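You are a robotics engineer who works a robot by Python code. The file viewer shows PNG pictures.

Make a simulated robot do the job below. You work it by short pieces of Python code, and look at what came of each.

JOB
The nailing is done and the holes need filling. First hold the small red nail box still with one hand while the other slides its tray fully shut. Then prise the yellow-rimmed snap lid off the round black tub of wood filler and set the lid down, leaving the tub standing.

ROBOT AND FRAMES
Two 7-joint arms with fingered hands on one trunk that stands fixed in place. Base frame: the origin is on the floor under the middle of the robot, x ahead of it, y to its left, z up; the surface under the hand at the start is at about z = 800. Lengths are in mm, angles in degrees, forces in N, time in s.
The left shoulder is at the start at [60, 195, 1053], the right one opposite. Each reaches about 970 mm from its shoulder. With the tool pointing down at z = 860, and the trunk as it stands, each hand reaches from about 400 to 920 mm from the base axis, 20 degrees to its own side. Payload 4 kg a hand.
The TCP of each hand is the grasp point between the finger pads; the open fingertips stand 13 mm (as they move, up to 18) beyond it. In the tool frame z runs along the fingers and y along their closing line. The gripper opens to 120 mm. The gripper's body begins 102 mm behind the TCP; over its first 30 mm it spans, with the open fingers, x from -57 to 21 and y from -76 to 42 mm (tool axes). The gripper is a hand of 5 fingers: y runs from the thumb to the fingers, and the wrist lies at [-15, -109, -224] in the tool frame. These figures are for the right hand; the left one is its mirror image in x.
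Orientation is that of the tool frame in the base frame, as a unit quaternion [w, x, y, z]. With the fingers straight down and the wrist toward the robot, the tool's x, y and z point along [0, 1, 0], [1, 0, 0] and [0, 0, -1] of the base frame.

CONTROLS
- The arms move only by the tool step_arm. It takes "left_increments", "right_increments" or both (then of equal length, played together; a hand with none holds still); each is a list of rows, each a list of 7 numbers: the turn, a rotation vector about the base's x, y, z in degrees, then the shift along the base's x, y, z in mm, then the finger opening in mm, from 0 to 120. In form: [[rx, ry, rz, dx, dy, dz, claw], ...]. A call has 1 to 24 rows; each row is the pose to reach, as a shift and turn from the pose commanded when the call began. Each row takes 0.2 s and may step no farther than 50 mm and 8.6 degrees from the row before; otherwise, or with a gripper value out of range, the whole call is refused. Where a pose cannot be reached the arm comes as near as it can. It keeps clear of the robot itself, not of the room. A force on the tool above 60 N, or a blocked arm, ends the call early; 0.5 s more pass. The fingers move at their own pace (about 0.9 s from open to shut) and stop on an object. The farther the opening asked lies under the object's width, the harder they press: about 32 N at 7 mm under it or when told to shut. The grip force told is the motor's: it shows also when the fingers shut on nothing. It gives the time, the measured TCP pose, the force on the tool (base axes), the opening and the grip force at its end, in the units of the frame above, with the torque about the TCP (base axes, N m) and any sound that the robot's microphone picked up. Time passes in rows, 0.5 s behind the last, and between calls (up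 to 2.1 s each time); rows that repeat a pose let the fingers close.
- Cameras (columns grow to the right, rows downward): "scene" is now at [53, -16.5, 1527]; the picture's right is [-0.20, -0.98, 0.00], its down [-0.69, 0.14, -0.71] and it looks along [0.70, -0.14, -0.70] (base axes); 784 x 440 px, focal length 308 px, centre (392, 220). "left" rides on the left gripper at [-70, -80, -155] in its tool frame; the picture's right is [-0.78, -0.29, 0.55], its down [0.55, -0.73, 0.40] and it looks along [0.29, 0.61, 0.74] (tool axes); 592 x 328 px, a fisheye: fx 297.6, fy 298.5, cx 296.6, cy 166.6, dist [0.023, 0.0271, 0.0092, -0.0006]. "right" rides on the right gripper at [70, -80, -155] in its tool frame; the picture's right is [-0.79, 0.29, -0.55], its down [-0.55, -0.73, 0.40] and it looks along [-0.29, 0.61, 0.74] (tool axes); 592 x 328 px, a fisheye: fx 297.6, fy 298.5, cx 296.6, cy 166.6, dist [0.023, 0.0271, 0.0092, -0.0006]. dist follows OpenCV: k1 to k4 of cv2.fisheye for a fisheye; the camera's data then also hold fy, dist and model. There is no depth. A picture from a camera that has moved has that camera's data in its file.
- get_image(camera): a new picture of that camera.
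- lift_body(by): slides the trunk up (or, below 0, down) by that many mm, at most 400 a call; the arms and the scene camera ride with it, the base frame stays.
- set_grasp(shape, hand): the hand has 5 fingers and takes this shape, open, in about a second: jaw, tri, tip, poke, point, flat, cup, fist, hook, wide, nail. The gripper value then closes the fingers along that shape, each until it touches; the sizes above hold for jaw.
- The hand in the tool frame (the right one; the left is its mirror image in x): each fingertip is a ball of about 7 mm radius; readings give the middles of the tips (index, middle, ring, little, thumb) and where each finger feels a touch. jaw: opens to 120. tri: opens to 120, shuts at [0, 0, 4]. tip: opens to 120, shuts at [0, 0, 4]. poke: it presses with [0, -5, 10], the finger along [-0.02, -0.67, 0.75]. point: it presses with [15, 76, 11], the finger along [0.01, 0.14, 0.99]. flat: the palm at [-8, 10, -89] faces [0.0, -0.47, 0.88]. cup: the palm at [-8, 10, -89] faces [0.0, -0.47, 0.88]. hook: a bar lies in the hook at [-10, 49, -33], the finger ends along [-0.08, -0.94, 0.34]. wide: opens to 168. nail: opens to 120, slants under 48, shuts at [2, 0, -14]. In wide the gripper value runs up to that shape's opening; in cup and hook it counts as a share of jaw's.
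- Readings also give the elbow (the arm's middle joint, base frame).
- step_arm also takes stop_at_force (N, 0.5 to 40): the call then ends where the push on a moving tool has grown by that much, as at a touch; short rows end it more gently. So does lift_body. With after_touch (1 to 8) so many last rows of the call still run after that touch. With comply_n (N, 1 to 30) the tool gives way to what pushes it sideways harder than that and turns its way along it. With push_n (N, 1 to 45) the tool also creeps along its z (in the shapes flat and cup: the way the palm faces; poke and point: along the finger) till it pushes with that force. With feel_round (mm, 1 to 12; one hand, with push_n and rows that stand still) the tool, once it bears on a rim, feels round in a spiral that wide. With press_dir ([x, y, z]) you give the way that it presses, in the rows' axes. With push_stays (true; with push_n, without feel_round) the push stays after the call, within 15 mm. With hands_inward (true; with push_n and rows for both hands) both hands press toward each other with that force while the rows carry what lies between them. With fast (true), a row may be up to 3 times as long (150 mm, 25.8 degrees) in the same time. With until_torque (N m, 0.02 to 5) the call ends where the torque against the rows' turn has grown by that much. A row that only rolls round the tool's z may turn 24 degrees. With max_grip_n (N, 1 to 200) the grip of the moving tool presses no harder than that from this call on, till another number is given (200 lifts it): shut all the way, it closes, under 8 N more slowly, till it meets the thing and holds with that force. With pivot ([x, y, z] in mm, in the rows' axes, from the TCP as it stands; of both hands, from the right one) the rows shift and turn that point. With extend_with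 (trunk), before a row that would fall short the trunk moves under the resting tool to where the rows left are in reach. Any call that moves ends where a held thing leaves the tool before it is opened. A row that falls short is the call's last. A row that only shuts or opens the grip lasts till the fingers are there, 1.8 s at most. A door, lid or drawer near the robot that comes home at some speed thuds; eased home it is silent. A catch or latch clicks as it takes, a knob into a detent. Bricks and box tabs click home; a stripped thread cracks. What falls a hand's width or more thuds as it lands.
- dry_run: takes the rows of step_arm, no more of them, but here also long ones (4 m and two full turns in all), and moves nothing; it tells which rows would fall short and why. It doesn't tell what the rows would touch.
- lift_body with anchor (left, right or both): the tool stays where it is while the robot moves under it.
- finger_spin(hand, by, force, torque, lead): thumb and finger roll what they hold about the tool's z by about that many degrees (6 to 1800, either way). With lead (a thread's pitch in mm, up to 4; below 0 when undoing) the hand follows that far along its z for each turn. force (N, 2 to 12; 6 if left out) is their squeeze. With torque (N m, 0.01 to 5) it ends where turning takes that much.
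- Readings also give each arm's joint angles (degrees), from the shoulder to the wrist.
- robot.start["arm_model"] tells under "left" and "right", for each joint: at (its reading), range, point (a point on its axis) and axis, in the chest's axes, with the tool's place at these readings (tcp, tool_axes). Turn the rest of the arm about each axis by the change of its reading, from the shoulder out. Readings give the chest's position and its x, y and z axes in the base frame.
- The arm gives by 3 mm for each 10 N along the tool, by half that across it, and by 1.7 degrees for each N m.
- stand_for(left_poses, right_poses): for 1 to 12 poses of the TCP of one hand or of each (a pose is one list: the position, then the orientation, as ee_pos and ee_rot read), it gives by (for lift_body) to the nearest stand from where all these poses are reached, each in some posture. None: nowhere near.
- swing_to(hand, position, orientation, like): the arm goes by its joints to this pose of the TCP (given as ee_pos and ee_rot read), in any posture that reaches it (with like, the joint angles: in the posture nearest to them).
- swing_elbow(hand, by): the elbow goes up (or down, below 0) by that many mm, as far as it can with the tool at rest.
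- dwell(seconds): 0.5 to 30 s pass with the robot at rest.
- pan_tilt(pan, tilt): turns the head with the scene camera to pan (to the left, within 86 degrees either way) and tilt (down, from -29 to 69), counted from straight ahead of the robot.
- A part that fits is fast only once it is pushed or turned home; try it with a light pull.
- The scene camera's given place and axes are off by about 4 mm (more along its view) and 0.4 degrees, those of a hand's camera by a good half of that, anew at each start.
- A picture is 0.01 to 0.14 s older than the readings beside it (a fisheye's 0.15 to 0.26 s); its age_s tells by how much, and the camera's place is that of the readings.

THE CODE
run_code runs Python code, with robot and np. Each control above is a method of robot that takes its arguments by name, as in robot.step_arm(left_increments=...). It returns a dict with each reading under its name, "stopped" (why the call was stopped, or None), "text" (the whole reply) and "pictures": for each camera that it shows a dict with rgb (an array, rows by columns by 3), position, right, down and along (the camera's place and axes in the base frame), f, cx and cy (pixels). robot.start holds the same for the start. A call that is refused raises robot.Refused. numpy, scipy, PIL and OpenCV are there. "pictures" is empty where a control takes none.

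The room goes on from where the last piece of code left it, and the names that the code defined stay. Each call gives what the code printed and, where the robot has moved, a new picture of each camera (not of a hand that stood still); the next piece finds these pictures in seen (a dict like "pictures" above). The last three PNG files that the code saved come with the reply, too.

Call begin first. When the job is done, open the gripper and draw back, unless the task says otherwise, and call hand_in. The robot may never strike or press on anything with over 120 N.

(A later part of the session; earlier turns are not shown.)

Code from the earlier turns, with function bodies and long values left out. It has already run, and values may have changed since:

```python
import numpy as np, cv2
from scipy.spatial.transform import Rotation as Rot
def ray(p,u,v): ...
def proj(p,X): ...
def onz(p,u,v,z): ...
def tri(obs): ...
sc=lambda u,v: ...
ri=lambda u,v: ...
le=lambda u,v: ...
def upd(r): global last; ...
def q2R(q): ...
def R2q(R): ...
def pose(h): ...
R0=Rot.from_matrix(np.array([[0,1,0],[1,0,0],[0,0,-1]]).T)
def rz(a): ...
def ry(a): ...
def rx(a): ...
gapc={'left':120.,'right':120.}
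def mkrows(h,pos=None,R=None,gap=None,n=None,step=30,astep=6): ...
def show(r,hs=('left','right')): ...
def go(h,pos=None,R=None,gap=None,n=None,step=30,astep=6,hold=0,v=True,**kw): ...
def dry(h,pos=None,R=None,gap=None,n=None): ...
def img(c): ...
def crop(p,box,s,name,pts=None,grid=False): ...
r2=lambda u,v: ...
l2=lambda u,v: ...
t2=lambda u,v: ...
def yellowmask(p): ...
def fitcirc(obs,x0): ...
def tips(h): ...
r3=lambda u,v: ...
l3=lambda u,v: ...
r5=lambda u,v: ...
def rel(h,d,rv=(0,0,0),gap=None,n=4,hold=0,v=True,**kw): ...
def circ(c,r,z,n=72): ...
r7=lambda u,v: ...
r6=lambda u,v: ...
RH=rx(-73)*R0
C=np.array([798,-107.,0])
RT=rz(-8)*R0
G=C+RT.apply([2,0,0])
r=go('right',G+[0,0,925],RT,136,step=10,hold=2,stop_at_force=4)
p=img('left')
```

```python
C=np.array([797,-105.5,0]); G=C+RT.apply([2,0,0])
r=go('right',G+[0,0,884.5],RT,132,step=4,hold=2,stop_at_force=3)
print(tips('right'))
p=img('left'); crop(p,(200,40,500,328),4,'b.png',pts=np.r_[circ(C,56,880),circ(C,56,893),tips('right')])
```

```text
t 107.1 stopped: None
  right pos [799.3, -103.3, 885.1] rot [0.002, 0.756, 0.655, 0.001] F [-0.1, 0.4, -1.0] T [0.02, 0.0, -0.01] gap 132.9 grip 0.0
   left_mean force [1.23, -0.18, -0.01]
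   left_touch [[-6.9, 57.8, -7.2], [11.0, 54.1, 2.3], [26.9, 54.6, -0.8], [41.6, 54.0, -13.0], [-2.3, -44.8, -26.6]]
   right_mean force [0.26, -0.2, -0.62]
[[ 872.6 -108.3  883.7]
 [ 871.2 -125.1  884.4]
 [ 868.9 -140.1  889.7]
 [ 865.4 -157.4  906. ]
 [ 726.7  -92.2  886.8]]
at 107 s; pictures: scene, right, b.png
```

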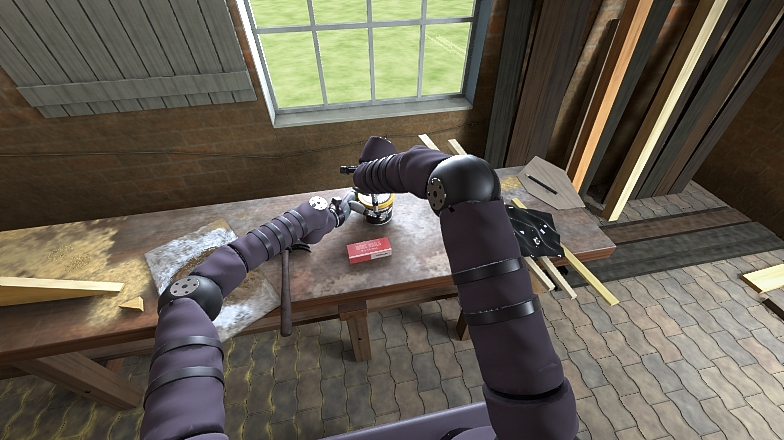

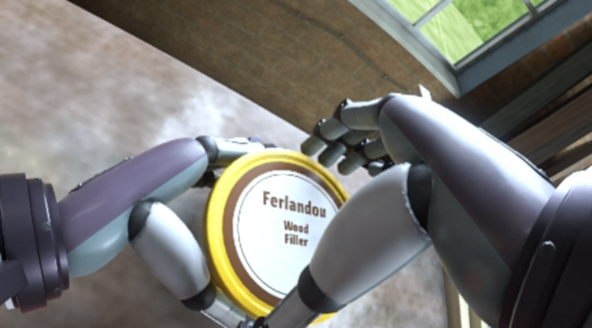

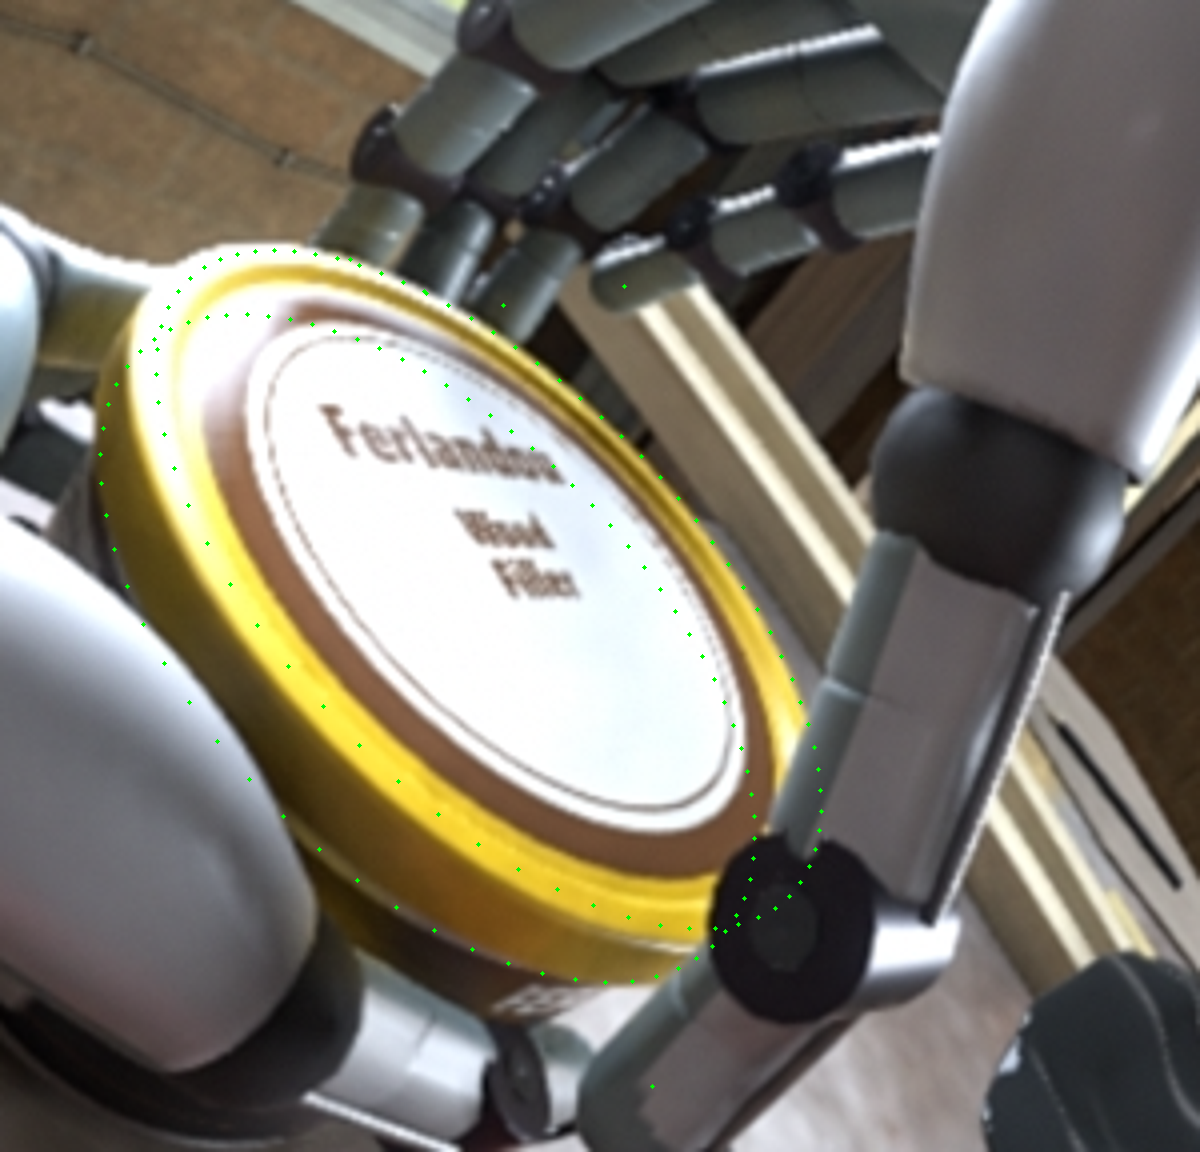

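```python
r=rel('right',[-1.5,-0.5,-0.5],gap=120,n=3,max_grip_n=10,v=False)
r=rel('right',[0,0,0],gap=95,n=5,max_grip_n=10)
def touches(h):
    p,R=pose(h); out=[]
    for t in r.get(h+'_touch',[]) or []:
        if t is None: out.append(None)
        else:
            X=p+R.apply(t); out.append((X.round(1).tolist(),round(float(np.hypot(*(X-C)[:2])),1)))
    return out
print(tips('right')); print(touches('right')); print(touches('left'))
p=img('left'); crop(p,(200,40,500,328),4,'b.png')
```

```text
t 109.9 stopped: None
  left pos [791.8, -121.5, 848.0] rot [0.422, 0.57, 0.567, -0.42] F [-0.5, -0.3, -0.1] T [0.01, -0.17, -0.04] gap 98.7 grip 31.5
  right pos [794.9, -104.2, 883.8] rot [-0.001, 0.755, 0.655, -0.002] F [-0.1, 1.5, 1.2] T [0.04, 0.19, -0.01] gap 116.3 grip 9.8
   left_mean force [-0.02, -0.3, 0.33]
   left_touch [[-6.8, 57.3, -7.8], [11.1, 53.9, 2.7], [27.3, 55.3, -0.7], [42.0, 54.2, -13.4], [-2.5, -46.3, -26.5]]
   right_mean force [-0.46, 0.54, 1.6]
   right_touch [[6.0, 58.9, 0.4], [-9.9, 59.9, 1.1], [-25.9, 56.2, 0.2], None, [0.2, -57.0, -7.2]]
[[ 858.2 -107.3  879.2]
 [ 857.5 -124.6  878.5]
 [ 851.1 -140.1  883.5]
 [ 849.5 -155.3  899.1]
 [ 729.9  -94.1  881.7]]
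[([854.1, -106.6, 883.1], 57.1), ([852.8, -122.5, 882.5], 58.3), ([846.9, -137.8, 883.4], 59.4), None, ([738.5, -95.9, 891.2], 59.2)]
[([849.1, -116.1, 857.1], 53.1), ([845.8, -120.9, 836.9], 51.1), ([847.2, -113.0, 822.4], 50.8), ([846.2, -96.5, 812.0], 50.0), ([745.5, -96.8, 857.9], 52.2)]
at 110 s; pictures: scene, right, b.png
```

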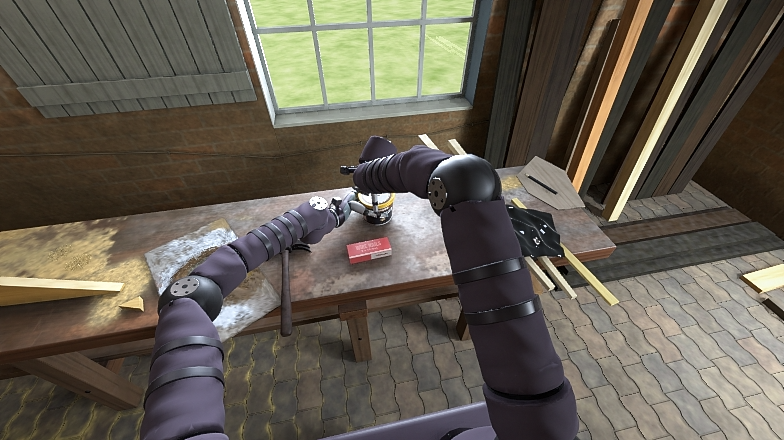

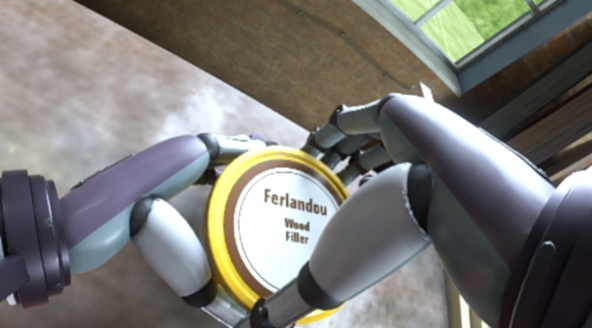

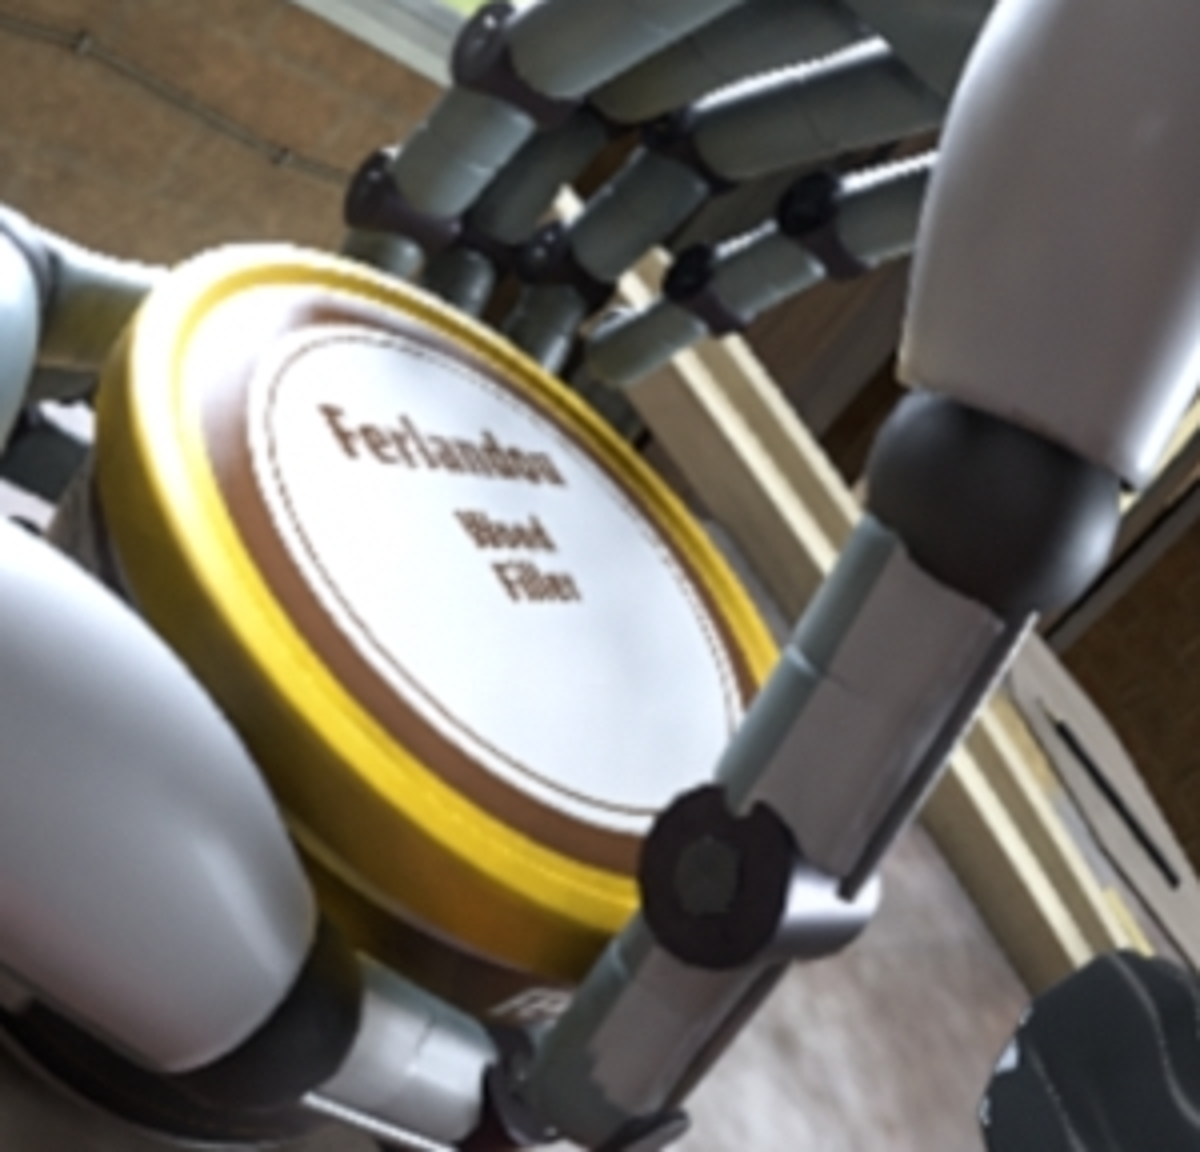

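```python
r=rel('right',[0,0,0],gap=95,n=4,max_grip_n=26)
print(touches('right'))
AX=np.array([-0.19,-0.98,0])
PV=np.array([739,-96,890.])
tot=0
def pry(da,dz=0,n=3):
    global r,tot
    pp,_=pose('right')
    r=rel('right',[0,0,dz],AX*da,n=n,v=False,pivot=list(map(float,PV-pp)))
    tot+=da
    print(tot,r['stopped'],'R',r['right_ee_pos'],r['right_ft_force'],r['right_ft_torque'],r['right_finger_gap'],r['right_grasp_force'],'L',r['left_ft_force'],r['left_ft_torque'],r['left_finger_gap'],[l for l in r['text'].split('\n') if 'sound' in l or 'hear' in l or 'microph' in l])
    print('   ',touches('right'))
for i in range(3): pry(1.2,0.4)
p=img('left'); crop(p,(200,40,500,328),4,'b.png')
```

```text
t 110.8 stopped: None
  left pos [791.9, -121.5, 848.0] rot [0.422, 0.57, 0.567, -0.42] F [-1.3, -0.7, -0.2] T [-0.02, -0.19, 0.01] gap 98.7 grip 32.0
  right pos [794.6, -104.0, 884.3] rot [-0.003, 0.757, 0.654, -0.005] F [0.2, 1.9, 3.5] T [0.06, 0.39, -0.07] gap 114.5 grip 26.2
   left_mean force [-0.88, -1.08, -0.2]
   left_touch [[-6.7, 57.1, -6.4], [10.7, 54.0, 2.6], [26.6, 55.6, -0.2], [42.3, 54.3, -14.0], [-1.3, -46.7, -27.6]]
   right_mean force [-0.37, 1.76, 3.02]
   right_touch [[6.7, 58.8, 1.5], [-10.6, 59.9, 1.3], [-26.5, 56.0, 0.1], None, [0.9, -55.6, -6.9]]
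[([853.7, -105.9, 882.1], 56.7), ([852.3, -123.2, 882.4], 58.1), ([846.2, -138.4, 883.7], 59.1), None, ([739.8, -95.0, 891.8], 58.1)]
1.2 None R [794.8, -103.0, 885.3] [2.6, 1.8, 1.0] [0.11, 0.69, -0.06] 112.5 26.3 L [-0.6, -1.2, 1.5] [0.04, -0.21, 0.02] 98.6 []
    [([853.6, -106.7, 883.6], 56.6), ([852.8, -121.6, 884.5], 58.0), ([846.5, -137.6, 885.2], 59.0), None, ([738.8, -93.2, 892.1], 59.5)]
2.4 None R [794.6, -103.1, 886.9] [3.4, 2.4, -0.7] [0.15, 0.77, -0.09] 112.1 26.0 L [-3.0, -0.9, 1.6] [0.0, -0.45, 0.05] 98.0 []
    [([853.7, -105.7, 886.5], 56.7), ([852.7, -121.9, 885.2], 58.1), ([846.2, -137.2, 888.3], 58.5), None, ([738.9, -93.5, 893.0], 59.3)]
3.5999999999999996 None R [793.3, -103.5, 887.6] [2.4, 3.0, -2.4] [0.22, 1.05, -0.08] 112.2 26.3 L [-5.1, -1.1, 1.7] [0.0, -0.64, 0.1] 98.0 []
    [([852.5, -105.6, 887.5], 55.5), ([851.0, -122.8, 887.2], 56.7), ([844.7, -137.3, 889.2], 57.3), None, ([737.2, -94.7, 893.8], 60.8)]
at 114 s; pictures: scene, right, b.png
```

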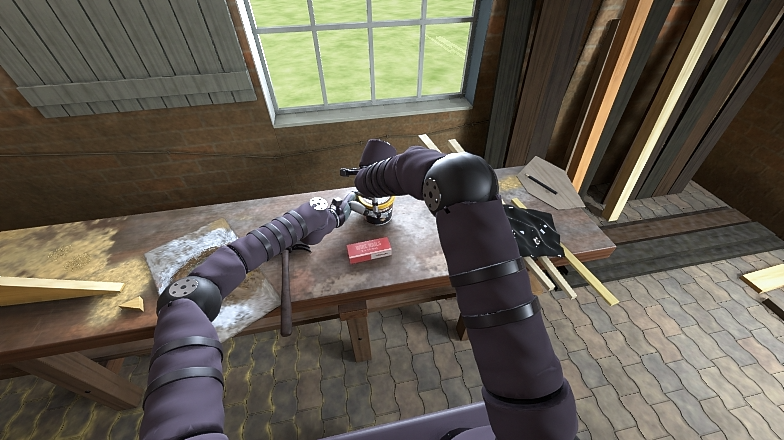

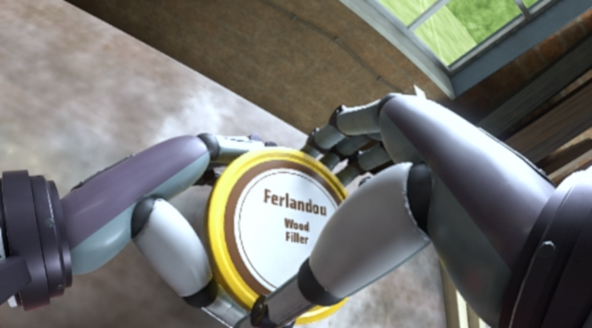

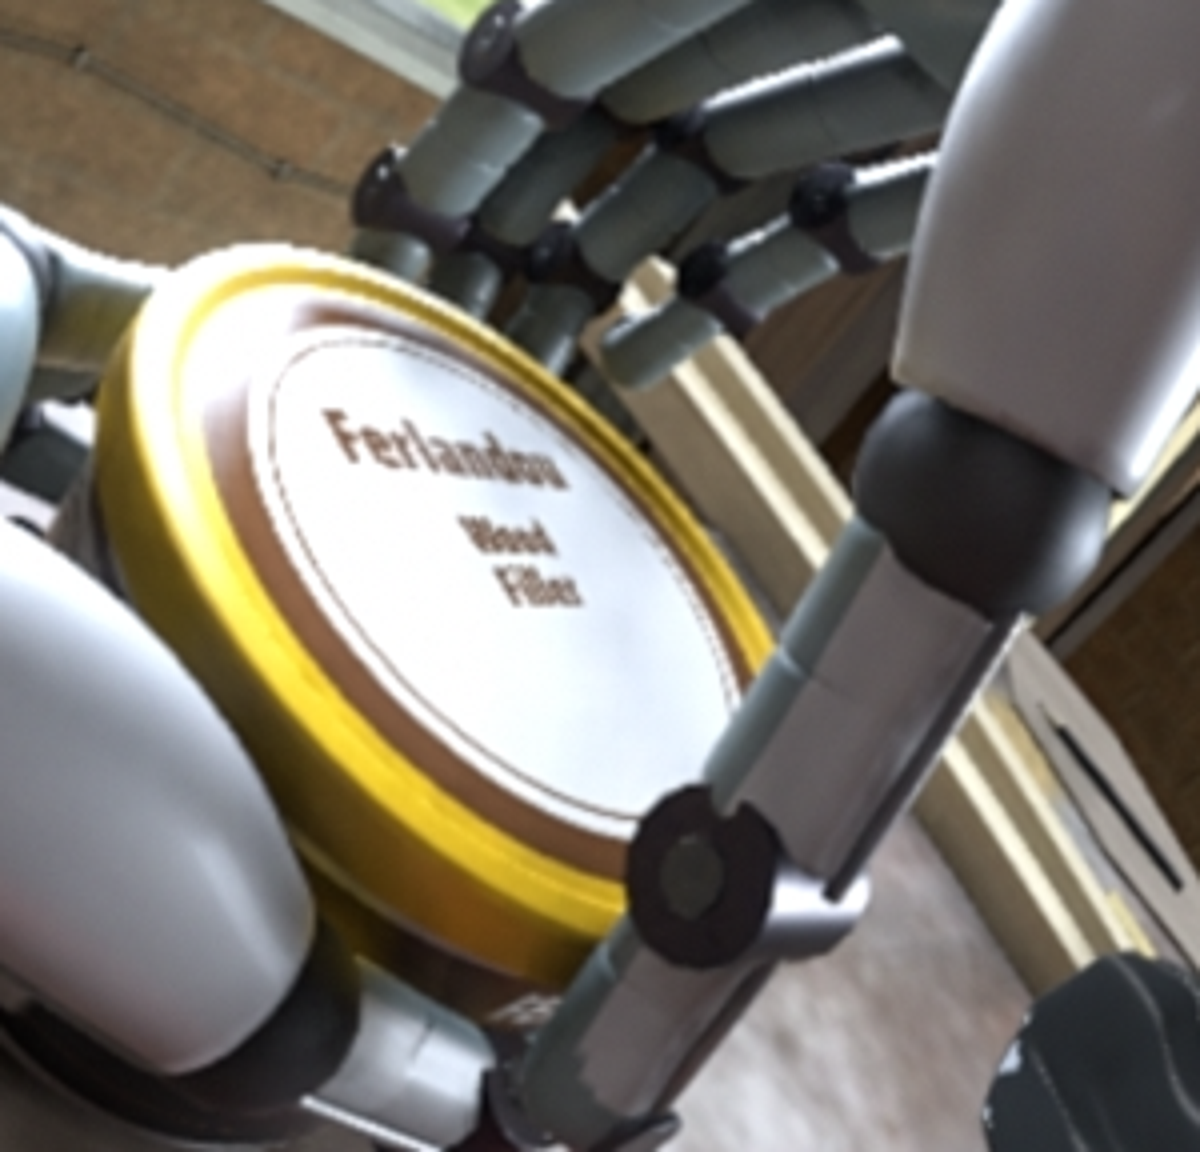

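```python
def both(dR,rvR,dL,rvL,n=3,hold=0,**kw):
    global r
    mk=lambda d,rv,g:[[*map(float,np.array(rv)*min(i,n)/n),*map(float,np.array(d)*min(i,n)/n),float(g)] for i in range(1,n+hold+1)]
    r=upd(robot.step_arm(right_increments=mk(dR,rvR,gapc['right']),left_increments=mk(dL,rvL,gapc['left']),**kw))
    print(r['stopped'],'R',r['right_ee_pos'],r['right_ft_force'],r['right_ft_torque'],r['right_finger_gap'],r['right_grasp_force'],'L',r['left_ee_pos'],r['left_ft_force'],r['left_ft_torque'],r['left_finger_gap'],[l for l in r['text'].split('\n') if 'sound' in l or 'hear' in l or 'microph' in l])
    print('   ',touches('right'))
    return r
def pry2(da,dz,daL,dzL,dx=0):
    pp,_=pose('right'); d=Rot.from_rotvec(AX*da,degrees=True).apply(pp-PV)-(pp-PV)+[dx,0,dz]
    return both(d,AX*da,[0,0,dzL],-AX*daL,max_grip_n=32)
for i in range(3):
    r=pry2(0.8,0.3,0.7,-1.0,0.3)
    if abs(r['right_ft_torque'][1])<0.5: break
p=img('left'); crop(p,(200,40,500,328),4,'b.png')
```

```text
None R [793.3, -103.1, 886.9] [5.9, 2.1, -4.5] [0.19, 1.16, -0.17] 109.1 31.7 L [790.8, -123.3, 849.3] [-6.9, -0.2, 3.4] [-0.04, -0.9, 0.12] 98.1 []
    [([852.2, -106.3, 887.4], 55.2), ([852.7, -122.1, 886.7], 58.1), ([844.8, -137.3, 887.9], 57.5), None, ([737.2, -95.2, 892.7], 60.7)]
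None R [793.0, -103.4, 886.9] [5.4, 2.1, -3.9] [0.29, 1.38, -0.08] 109.3 31.8 L [790.5, -121.9, 849.4] [-7.1, -1.0, 4.5] [-0.13, -1.13, 0.14] 98.1 []
    [([852.9, -106.2, 887.1], 55.9), ([850.3, -122.3, 887.8], 55.9), ([844.9, -136.9, 888.3], 57.3), None, ([736.5, -95.0, 892.6], 61.4)]
None R [792.8, -104.1, 886.9] [9.4, 2.6, -7.3] [0.32, 1.48, -0.1] 110.2 32.3 L [790.4, -121.8, 849.5] [-8.3, -0.5, 6.5] [-0.08, -1.47, 0.2] 98.2 []
    [([853.1, -106.6, 886.9], 56.2), ([851.0, -123.0, 887.4], 56.8), ([845.7, -137.9, 889.4], 58.5), None, ([737.3, -95.6, 891.6], 60.5)]
at 117 s; pictures: scene, b.png
```

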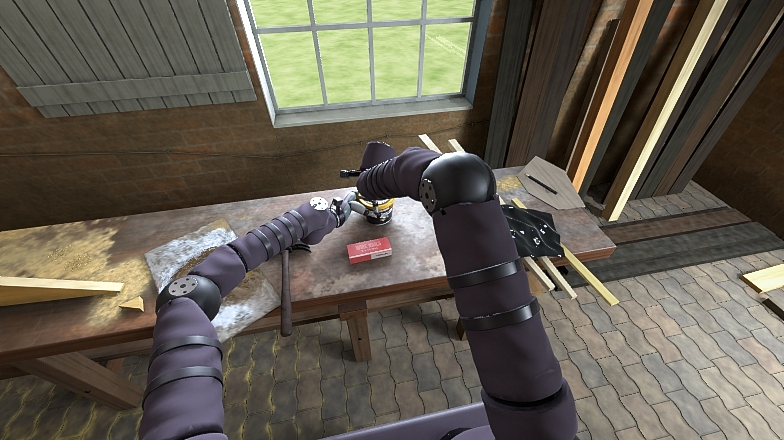

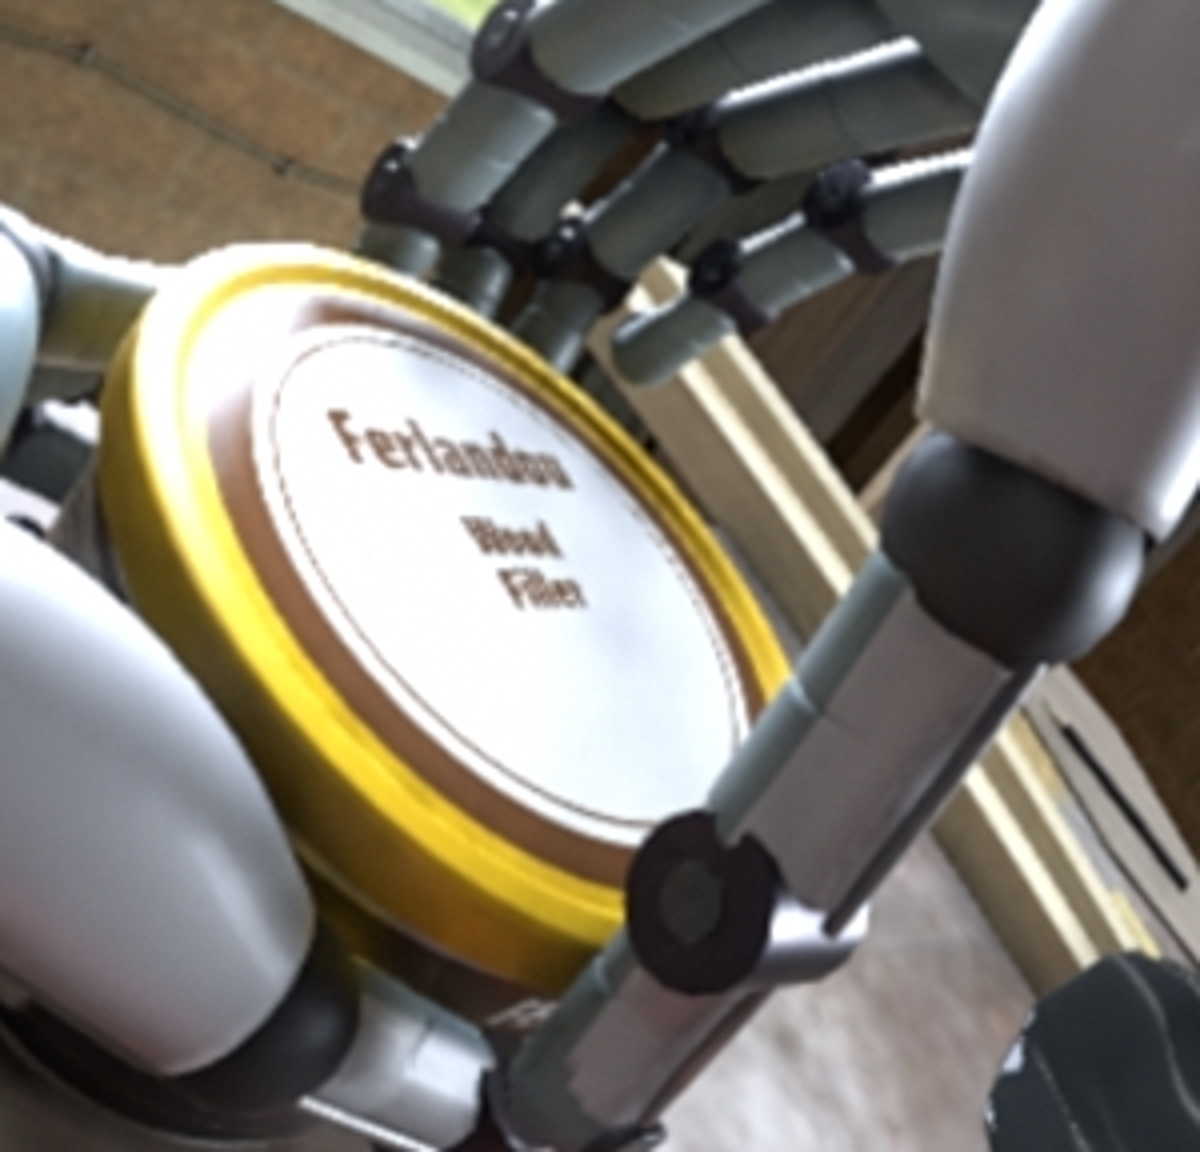

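```python
for i in range(4):
    r=pry2(0.6,0.8,0.4,-1.2,1.0)
    if abs(r['right_ft_torque'][1])<0.8: break
p=img('left'); crop(p,(200,40,500,328),4,'b.png')
```

```text
None R [797.7, -104.0, 894.1] [-2.4, 2.3, 2.2] [0.01, 0.11, -0.02] 115.1 31.8 L [790.9, -121.6, 847.6] [0.0, -1.5, 6.1] [0.1, -0.74, 0.04] 98.7 ['heard: pop']
    [([856.2, -106.4, 900.9], 59.2), ([854.4, -123.1, 899.7], 60.0), ([849.0, -137.6, 899.5], 61.1), None, ([740.7, -97.4, 893.9], 56.9)]
at 118 s; pictures: scene, right, b.png
```

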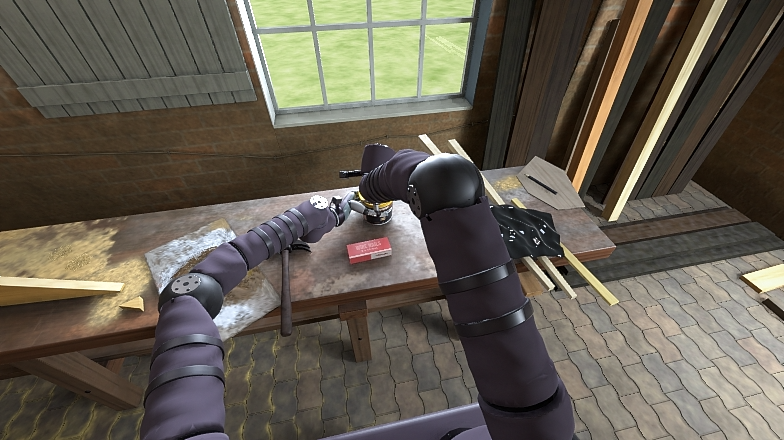

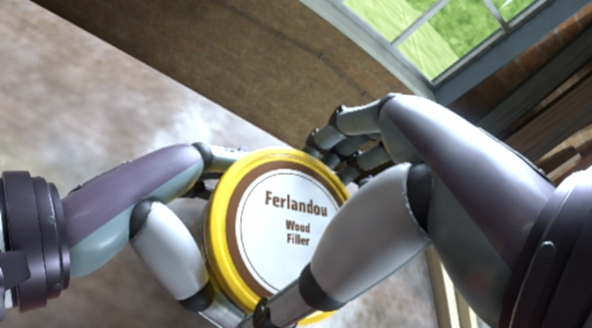

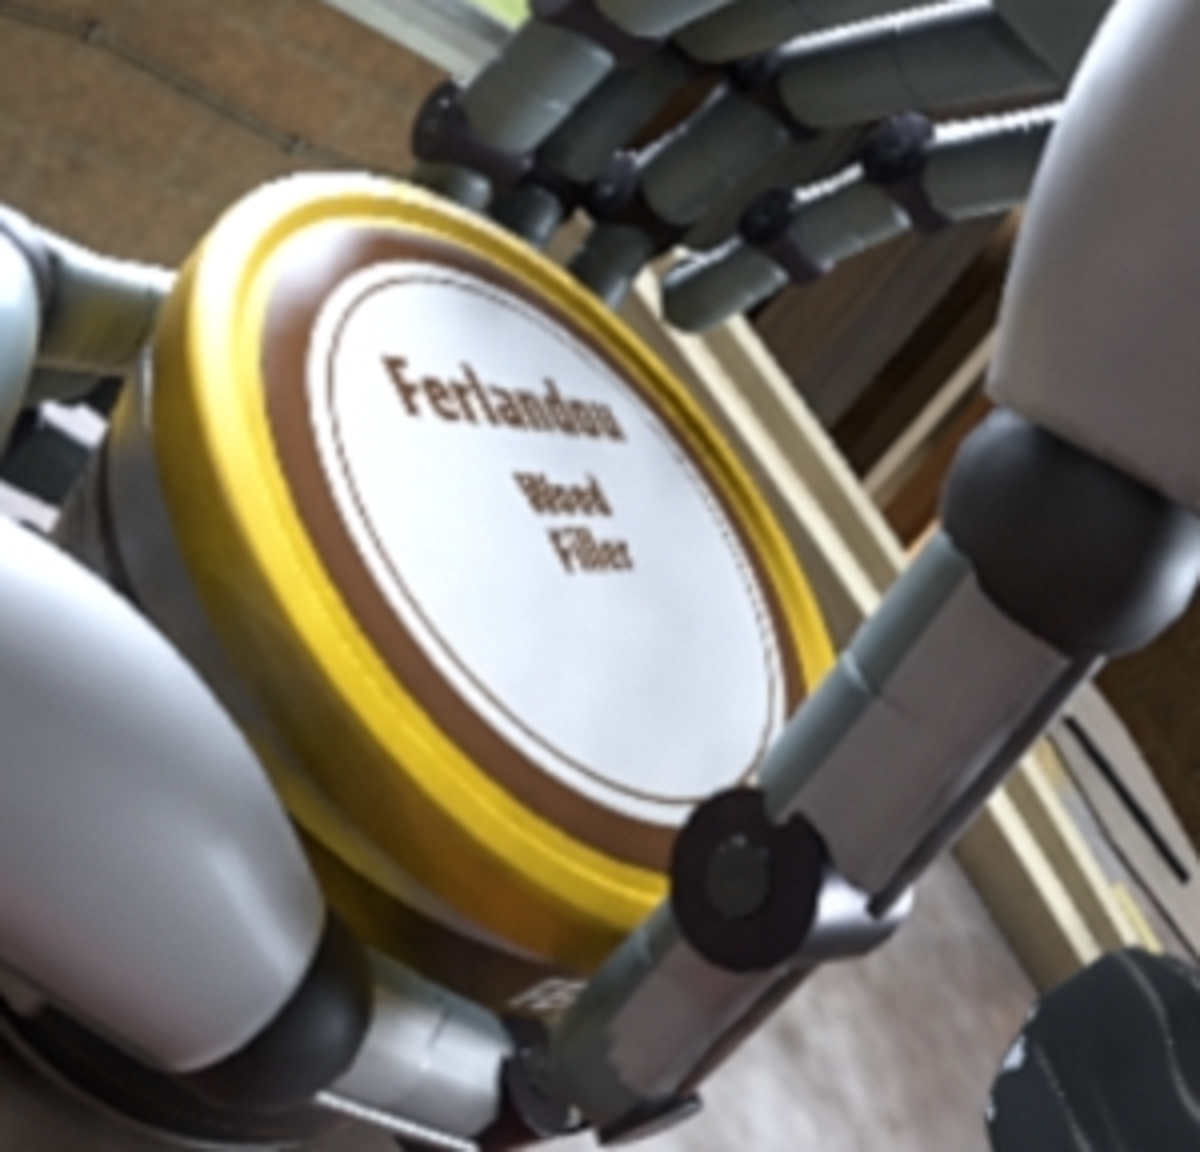

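```python
r=rel('right',[-1.5,0,15],n=8,stop_at_force=10,max_grip_n=22)
print(touches('right'),[l for l in r['text'].split('\n') if 'heard' in l])
if r['stopped'] is None:
    r=rel('right',[0,0,35],n=6,hold=2,stop_at_force=6)
    print(touches('right'))
p=img('left'); crop(p,(200,0,500,328),3,'b.png')
```

```text
t 119.9 stopped: None
  left pos [790.6, -121.6, 847.6] rot [0.412, 0.567, 0.575, -0.422] F [-2.5, 0.9, 7.0] T [-0.04, -0.64, 0.04] gap 98.6 grip 31.7
  right pos [797.1, -104.5, 908.2] rot [0.044, 0.755, 0.653, 0.033] F [-0.6, -0.3, 0.4] T [-0.01, -0.02, 0.02] gap 111.0 grip 21.7
   left_touch [[-7.1, 57.0, -6.6], [10.8, 53.7, 3.5], [25.7, 54.9, -0.2], [41.4, 54.6, -12.6], [-2.4, -46.0, -27.0]]
   right_touch [[4.9, 57.9, 0.7], [-9.4, 59.4, 0.8], [-26.2, 55.0, 0.9], None, [0.5, -58.0, -5.9]]
[([854.8, -107.9, 913.8], 57.9), ([854.3, -122.3, 914.0], 59.7), ([847.5, -138.3, 913.5], 60.2), None, ([739.5, -95.6, 907.7], 58.4)] []
t 122.0 stopped: stopped in row 8 (right hand): the held thing left the tool; the commanded pose is now the measured one
  left pos [790.6, -121.0, 847.3] rot [0.416, 0.57, 0.572, -0.418] F [-2.3, 0.0, 1.5] T [-0.06, -0.37, 0.02] gap 98.6 grip 32.5
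  right pos [796.2, -104.5, 939.9] rot [0.044, 0.755, 0.653, 0.033] F [0.5, 0.1, -0.1] T [-0.02, 0.03, 0.0] gap 94.6 grip 19.1
   left_mean force [-1.76, -0.79, 6.98]
   left_touch [[-6.8, 57.1, -6.5], [11.3, 54.5, 3.2], [26.9, 55.3, -0.5], [41.9, 54.2, -12.1], [-2.2, -46.1, -27.1]]
   right_mean force [-0.16, 0.28, -0.43]
[]
at 122 s; pictures: scene, right, b.png
```

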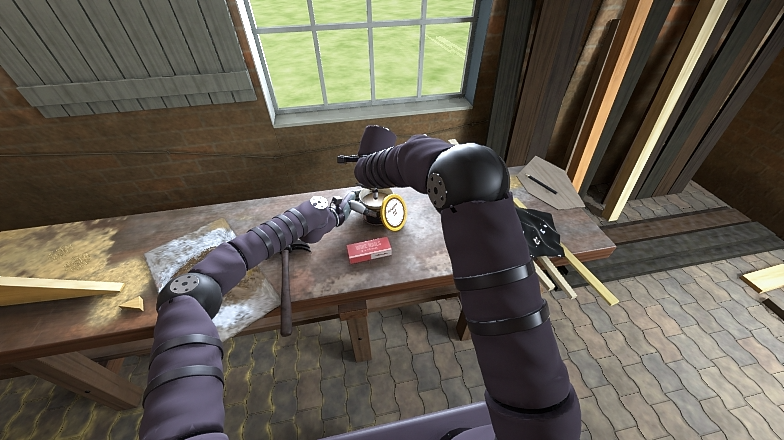

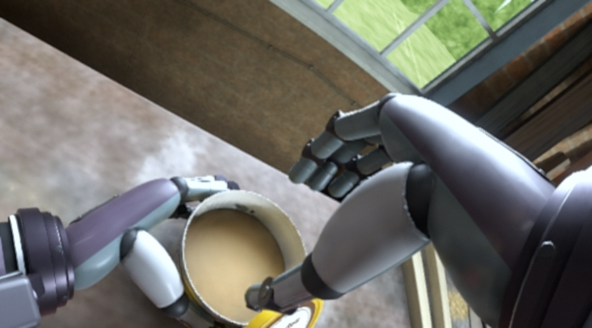

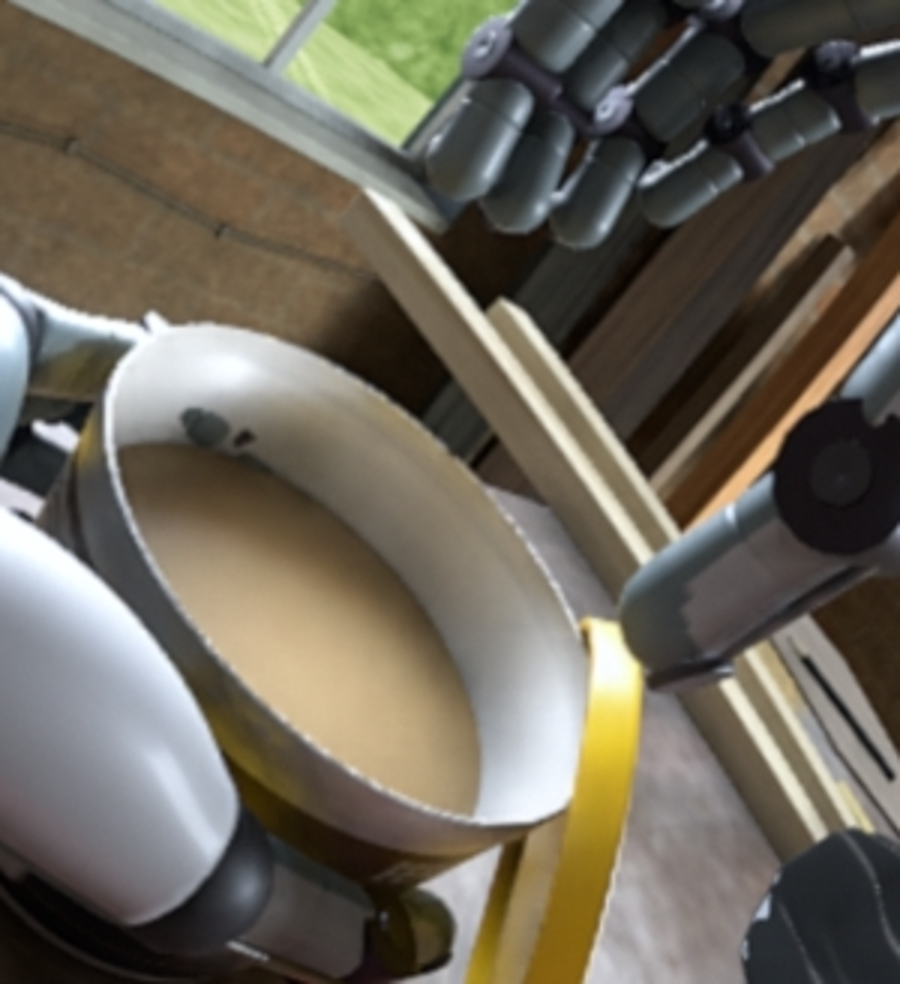

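```python
print(r['text'])
r=upd(robot.dwell(seconds=1.5)); show(r); print([l for l in r['text'].split('\n') if 'heard' in l])
Q={c:img(c) for c in ('scene','left','right')}
crop(Q['scene'],(335,170,425,270),9,'a.png')
crop(Q['left'],(150,0,592,328),2,'b.png')
crop(Q['right'],(150,160,400,328),4,'c.png')
```

```text
t: 122.0
left_ee_pos: [790.6, -121.0, 847.3]
left_ee_rot: [0.416, 0.57, 0.572, -0.418]
left_ft_force: [-2.3, 0.0, 1.5]
left_mean force: [-1.76, -0.79, 6.98]
left_ft_torque: [-0.06, -0.37, 0.02]
left_finger_gap: 98.6
left_grasp_force: 32.5
left_shape: wide
left_fingertips: [[-5.6, 56.8, 5.8], [11.4, 58.1, 4.7], [27.4, 59.2, -0.5], [43.5, 56.5, -13.8], [-0.6, -50.1, 4.7]]
left_touch: [[-6.8, 57.1, -6.5], [11.3, 54.5, 3.2], [26.9, 55.3, -0.5], [41.9, 54.2, -12.1], [-2.2, -46.1, -27.1]]
left_joint angles: [20.9, 84.5, 59.2, 66.3, -15.9, 7.1, 6.7]
left_elbow: [402.0, 287.7, 1036.5]
right_ee_pos: [796.2, -104.5, 939.9]
right_ee_rot: [0.044, 0.755, 0.653, 0.033]
right_ft_force: [0.5, 0.1, -0.1]
right_mean force: [-0.16, 0.28, -0.43]
right_ft_torque: [-0.02, 0.03, 0.0]
right_finger_gap: 94.6
right_grasp_force: 19.1
right_shape: wide
right_fingertips: [[5.6, 50.8, 4.7], [-11.3, 53.7, 4.5], [-27.6, 56.3, -0.3], [-42.3, 58.0, -15.4], [0.5, -51.8, 6.1]]
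right_joint angles: [-25.0, 48.2, -17.3, 83.8, -61.9, 22.7, 70.9]
right_elbow: [322.9, -158.6, 1286.8]
right joints allow a turn about the tool's z of: [70.0, -90.0]
trunk travel left (down, up): [-476.0, 114.0]
chest position: [3.7, 0.1, 1053.1]
chest axes: [[1.0, 0.0, -0.0029], [0.0, 1.0, -0.0002], [0.0029, 0.0002, 1.0]]
head pan, tilt: [-11.4, 44.4]
stopped in row 8 (right hand): the held thing left the tool; the commanded pose is now the measured one
t 123.5 stopped: None
  left pos [790.7, -121.0, 847.7] rot [0.416, 0.569, 0.572, -0.42] F [-2.4, -1.1, 0.1] T [-0.07, -0.36, -0.01] gap 98.6 grip 31.8
  right pos [796.1, -104.3, 939.9] rot [0.044, 0.755, 0.653, 0.033] F [-0.3, 0.9, 0.6] T [0.0, -0.03, -0.02] gap 93.1 grip 0.0
   left_mean force [-2.02, -0.82, 0.36]
   left_touch [[-7.2, 57.3, -7.2], [10.5, 54.0, 4.4], [27.5, 55.4, 0.1], [42.5, 53.7, -13.1], [-2.4, -46.6, -26.5]]
   right_mean force [0.05, -0.16, -0.3]
[]
at 123 s; pictures: scene, a.png, b.png, c.png
```

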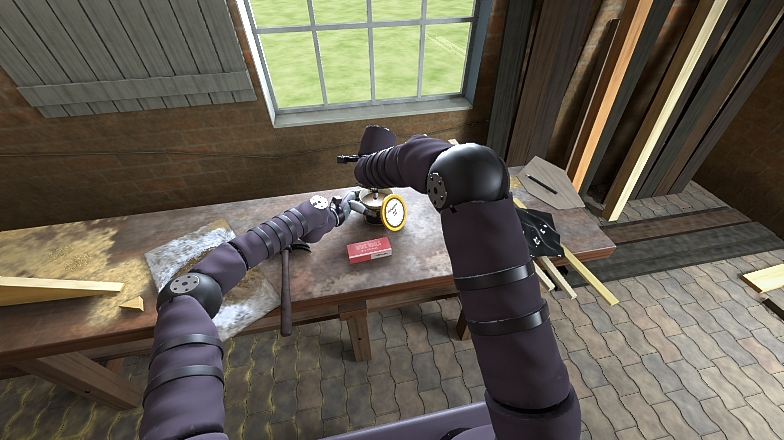

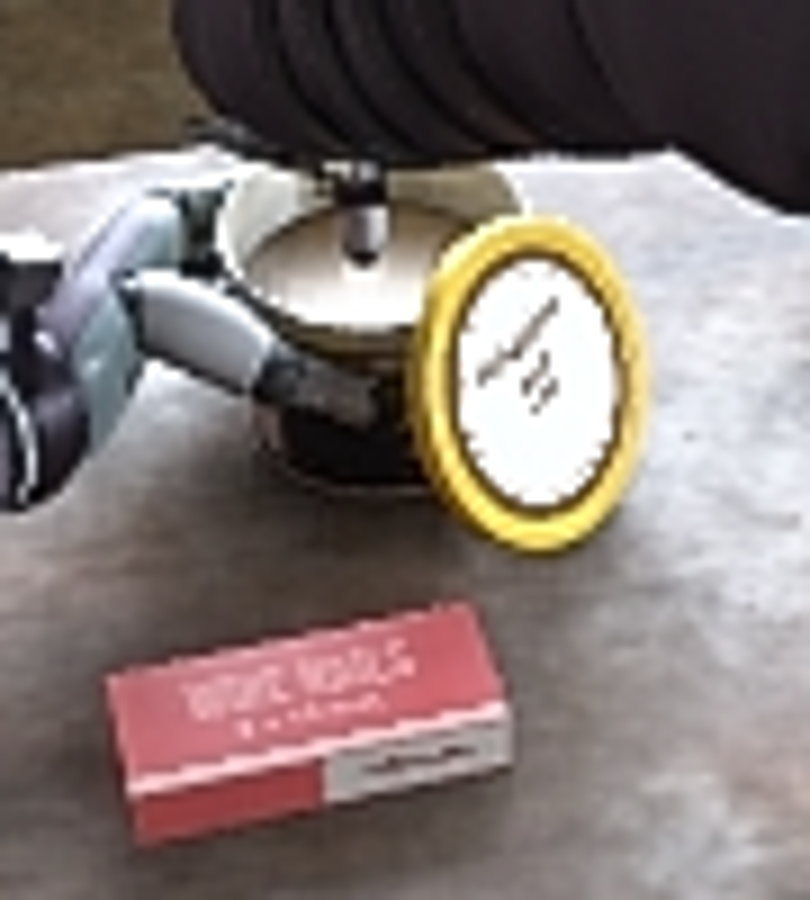

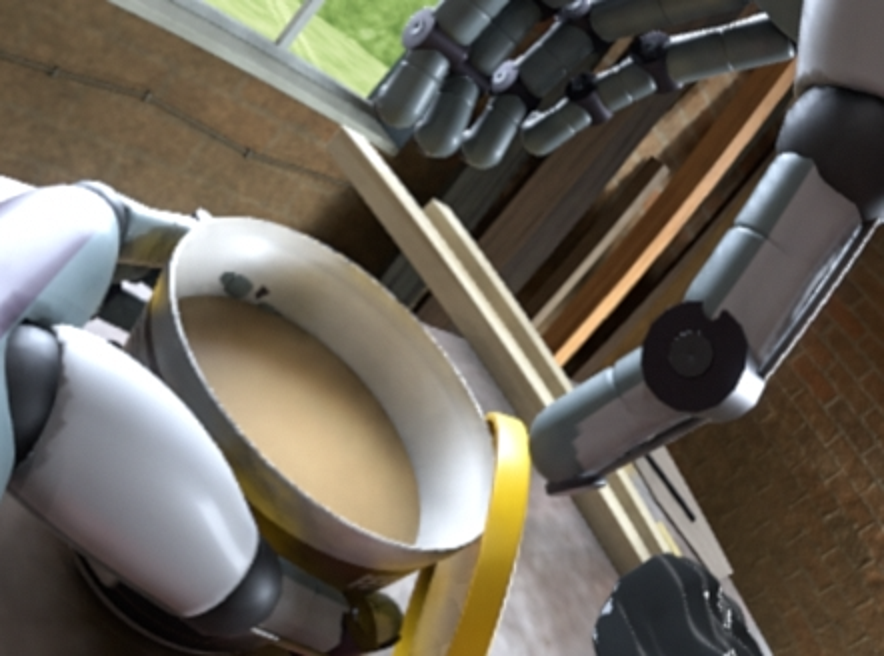

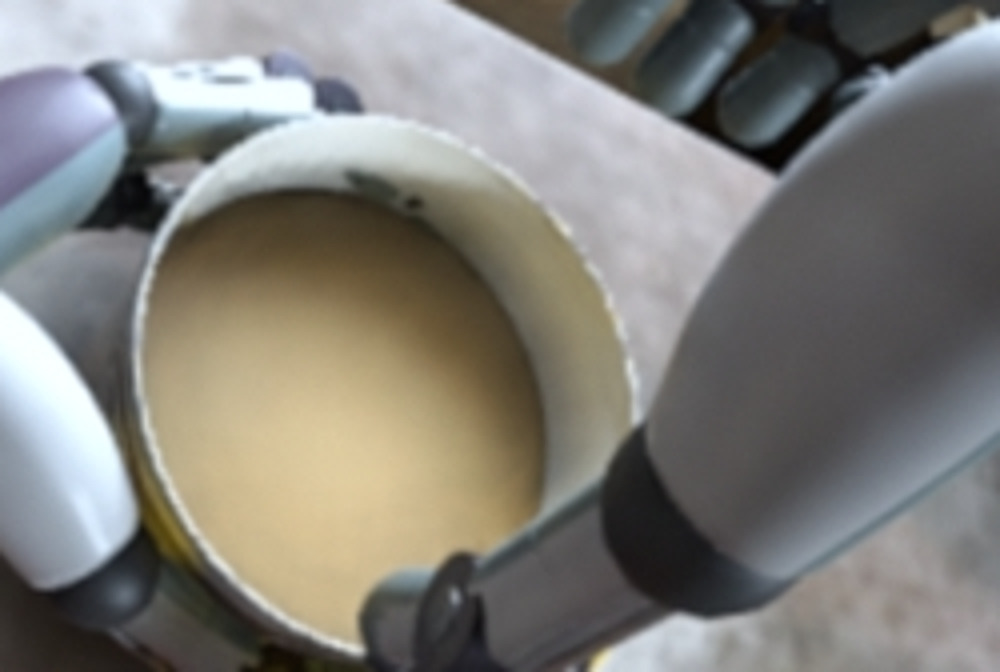

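```python
r=rel('right',[0,0,60],gap=135,n=6,v=False,max_grip_n=8)
r=go('right',[740,-250,1000],R0,135,step=25,hold=3)
Q['r1']=img('right')
r=go('right',[700,-300,930],rz(30)*R0,135,step=20,hold=3)
Q['r2']=img('right')
Q['scene']=img('scene')
crop(Q['r1'],(60,60,300,280),4,'a.png')
crop(Q['r2'],(100,0,400,240),4,'b.png')
crop(Q['scene'],(335,170,425,270),9,'c.png')
```

```text
t 127.4 stopped: None
  right pos [738.4, -250.8, 1000.1] rot [-0.001, 0.707, 0.707, 0.0] F [0.2, -0.3, 0.1] T [0.0, 0.05, -0.04] gap 136.6 grip 0.1
   left_mean force [-1.99, 0.12, 0.87]
   left_touch [[-6.4, 57.0, -6.7], [10.7, 53.6, 3.9], [27.0, 54.9, 0.1], [41.2, 54.4, -12.9], [-1.3, -45.9, -27.4]]
   right_mean force [-0.36, 0.19, 0.0]
t 129.9 stopped: None
  right pos [701.0, -299.7, 932.3] rot [0.003, 0.498, 0.867, 0.001] F [0.2, -0.4, 1.0] T [0.03, -0.01, -0.01] gap 136.6 grip 0.0
   left_mean force [-1.99, 0.57, 0.78]
   left_touch [[-6.7, 56.6, -6.8], [10.1, 54.0, 4.1], [27.1, 55.3, 0.4], [41.5, 53.8, -12.9], [-2.6, -45.1, -27.4]]
   right_mean force [-0.17, -0.02, 0.13]
at 130 s; pictures: scene, right, a.png, b.png, c.png
```

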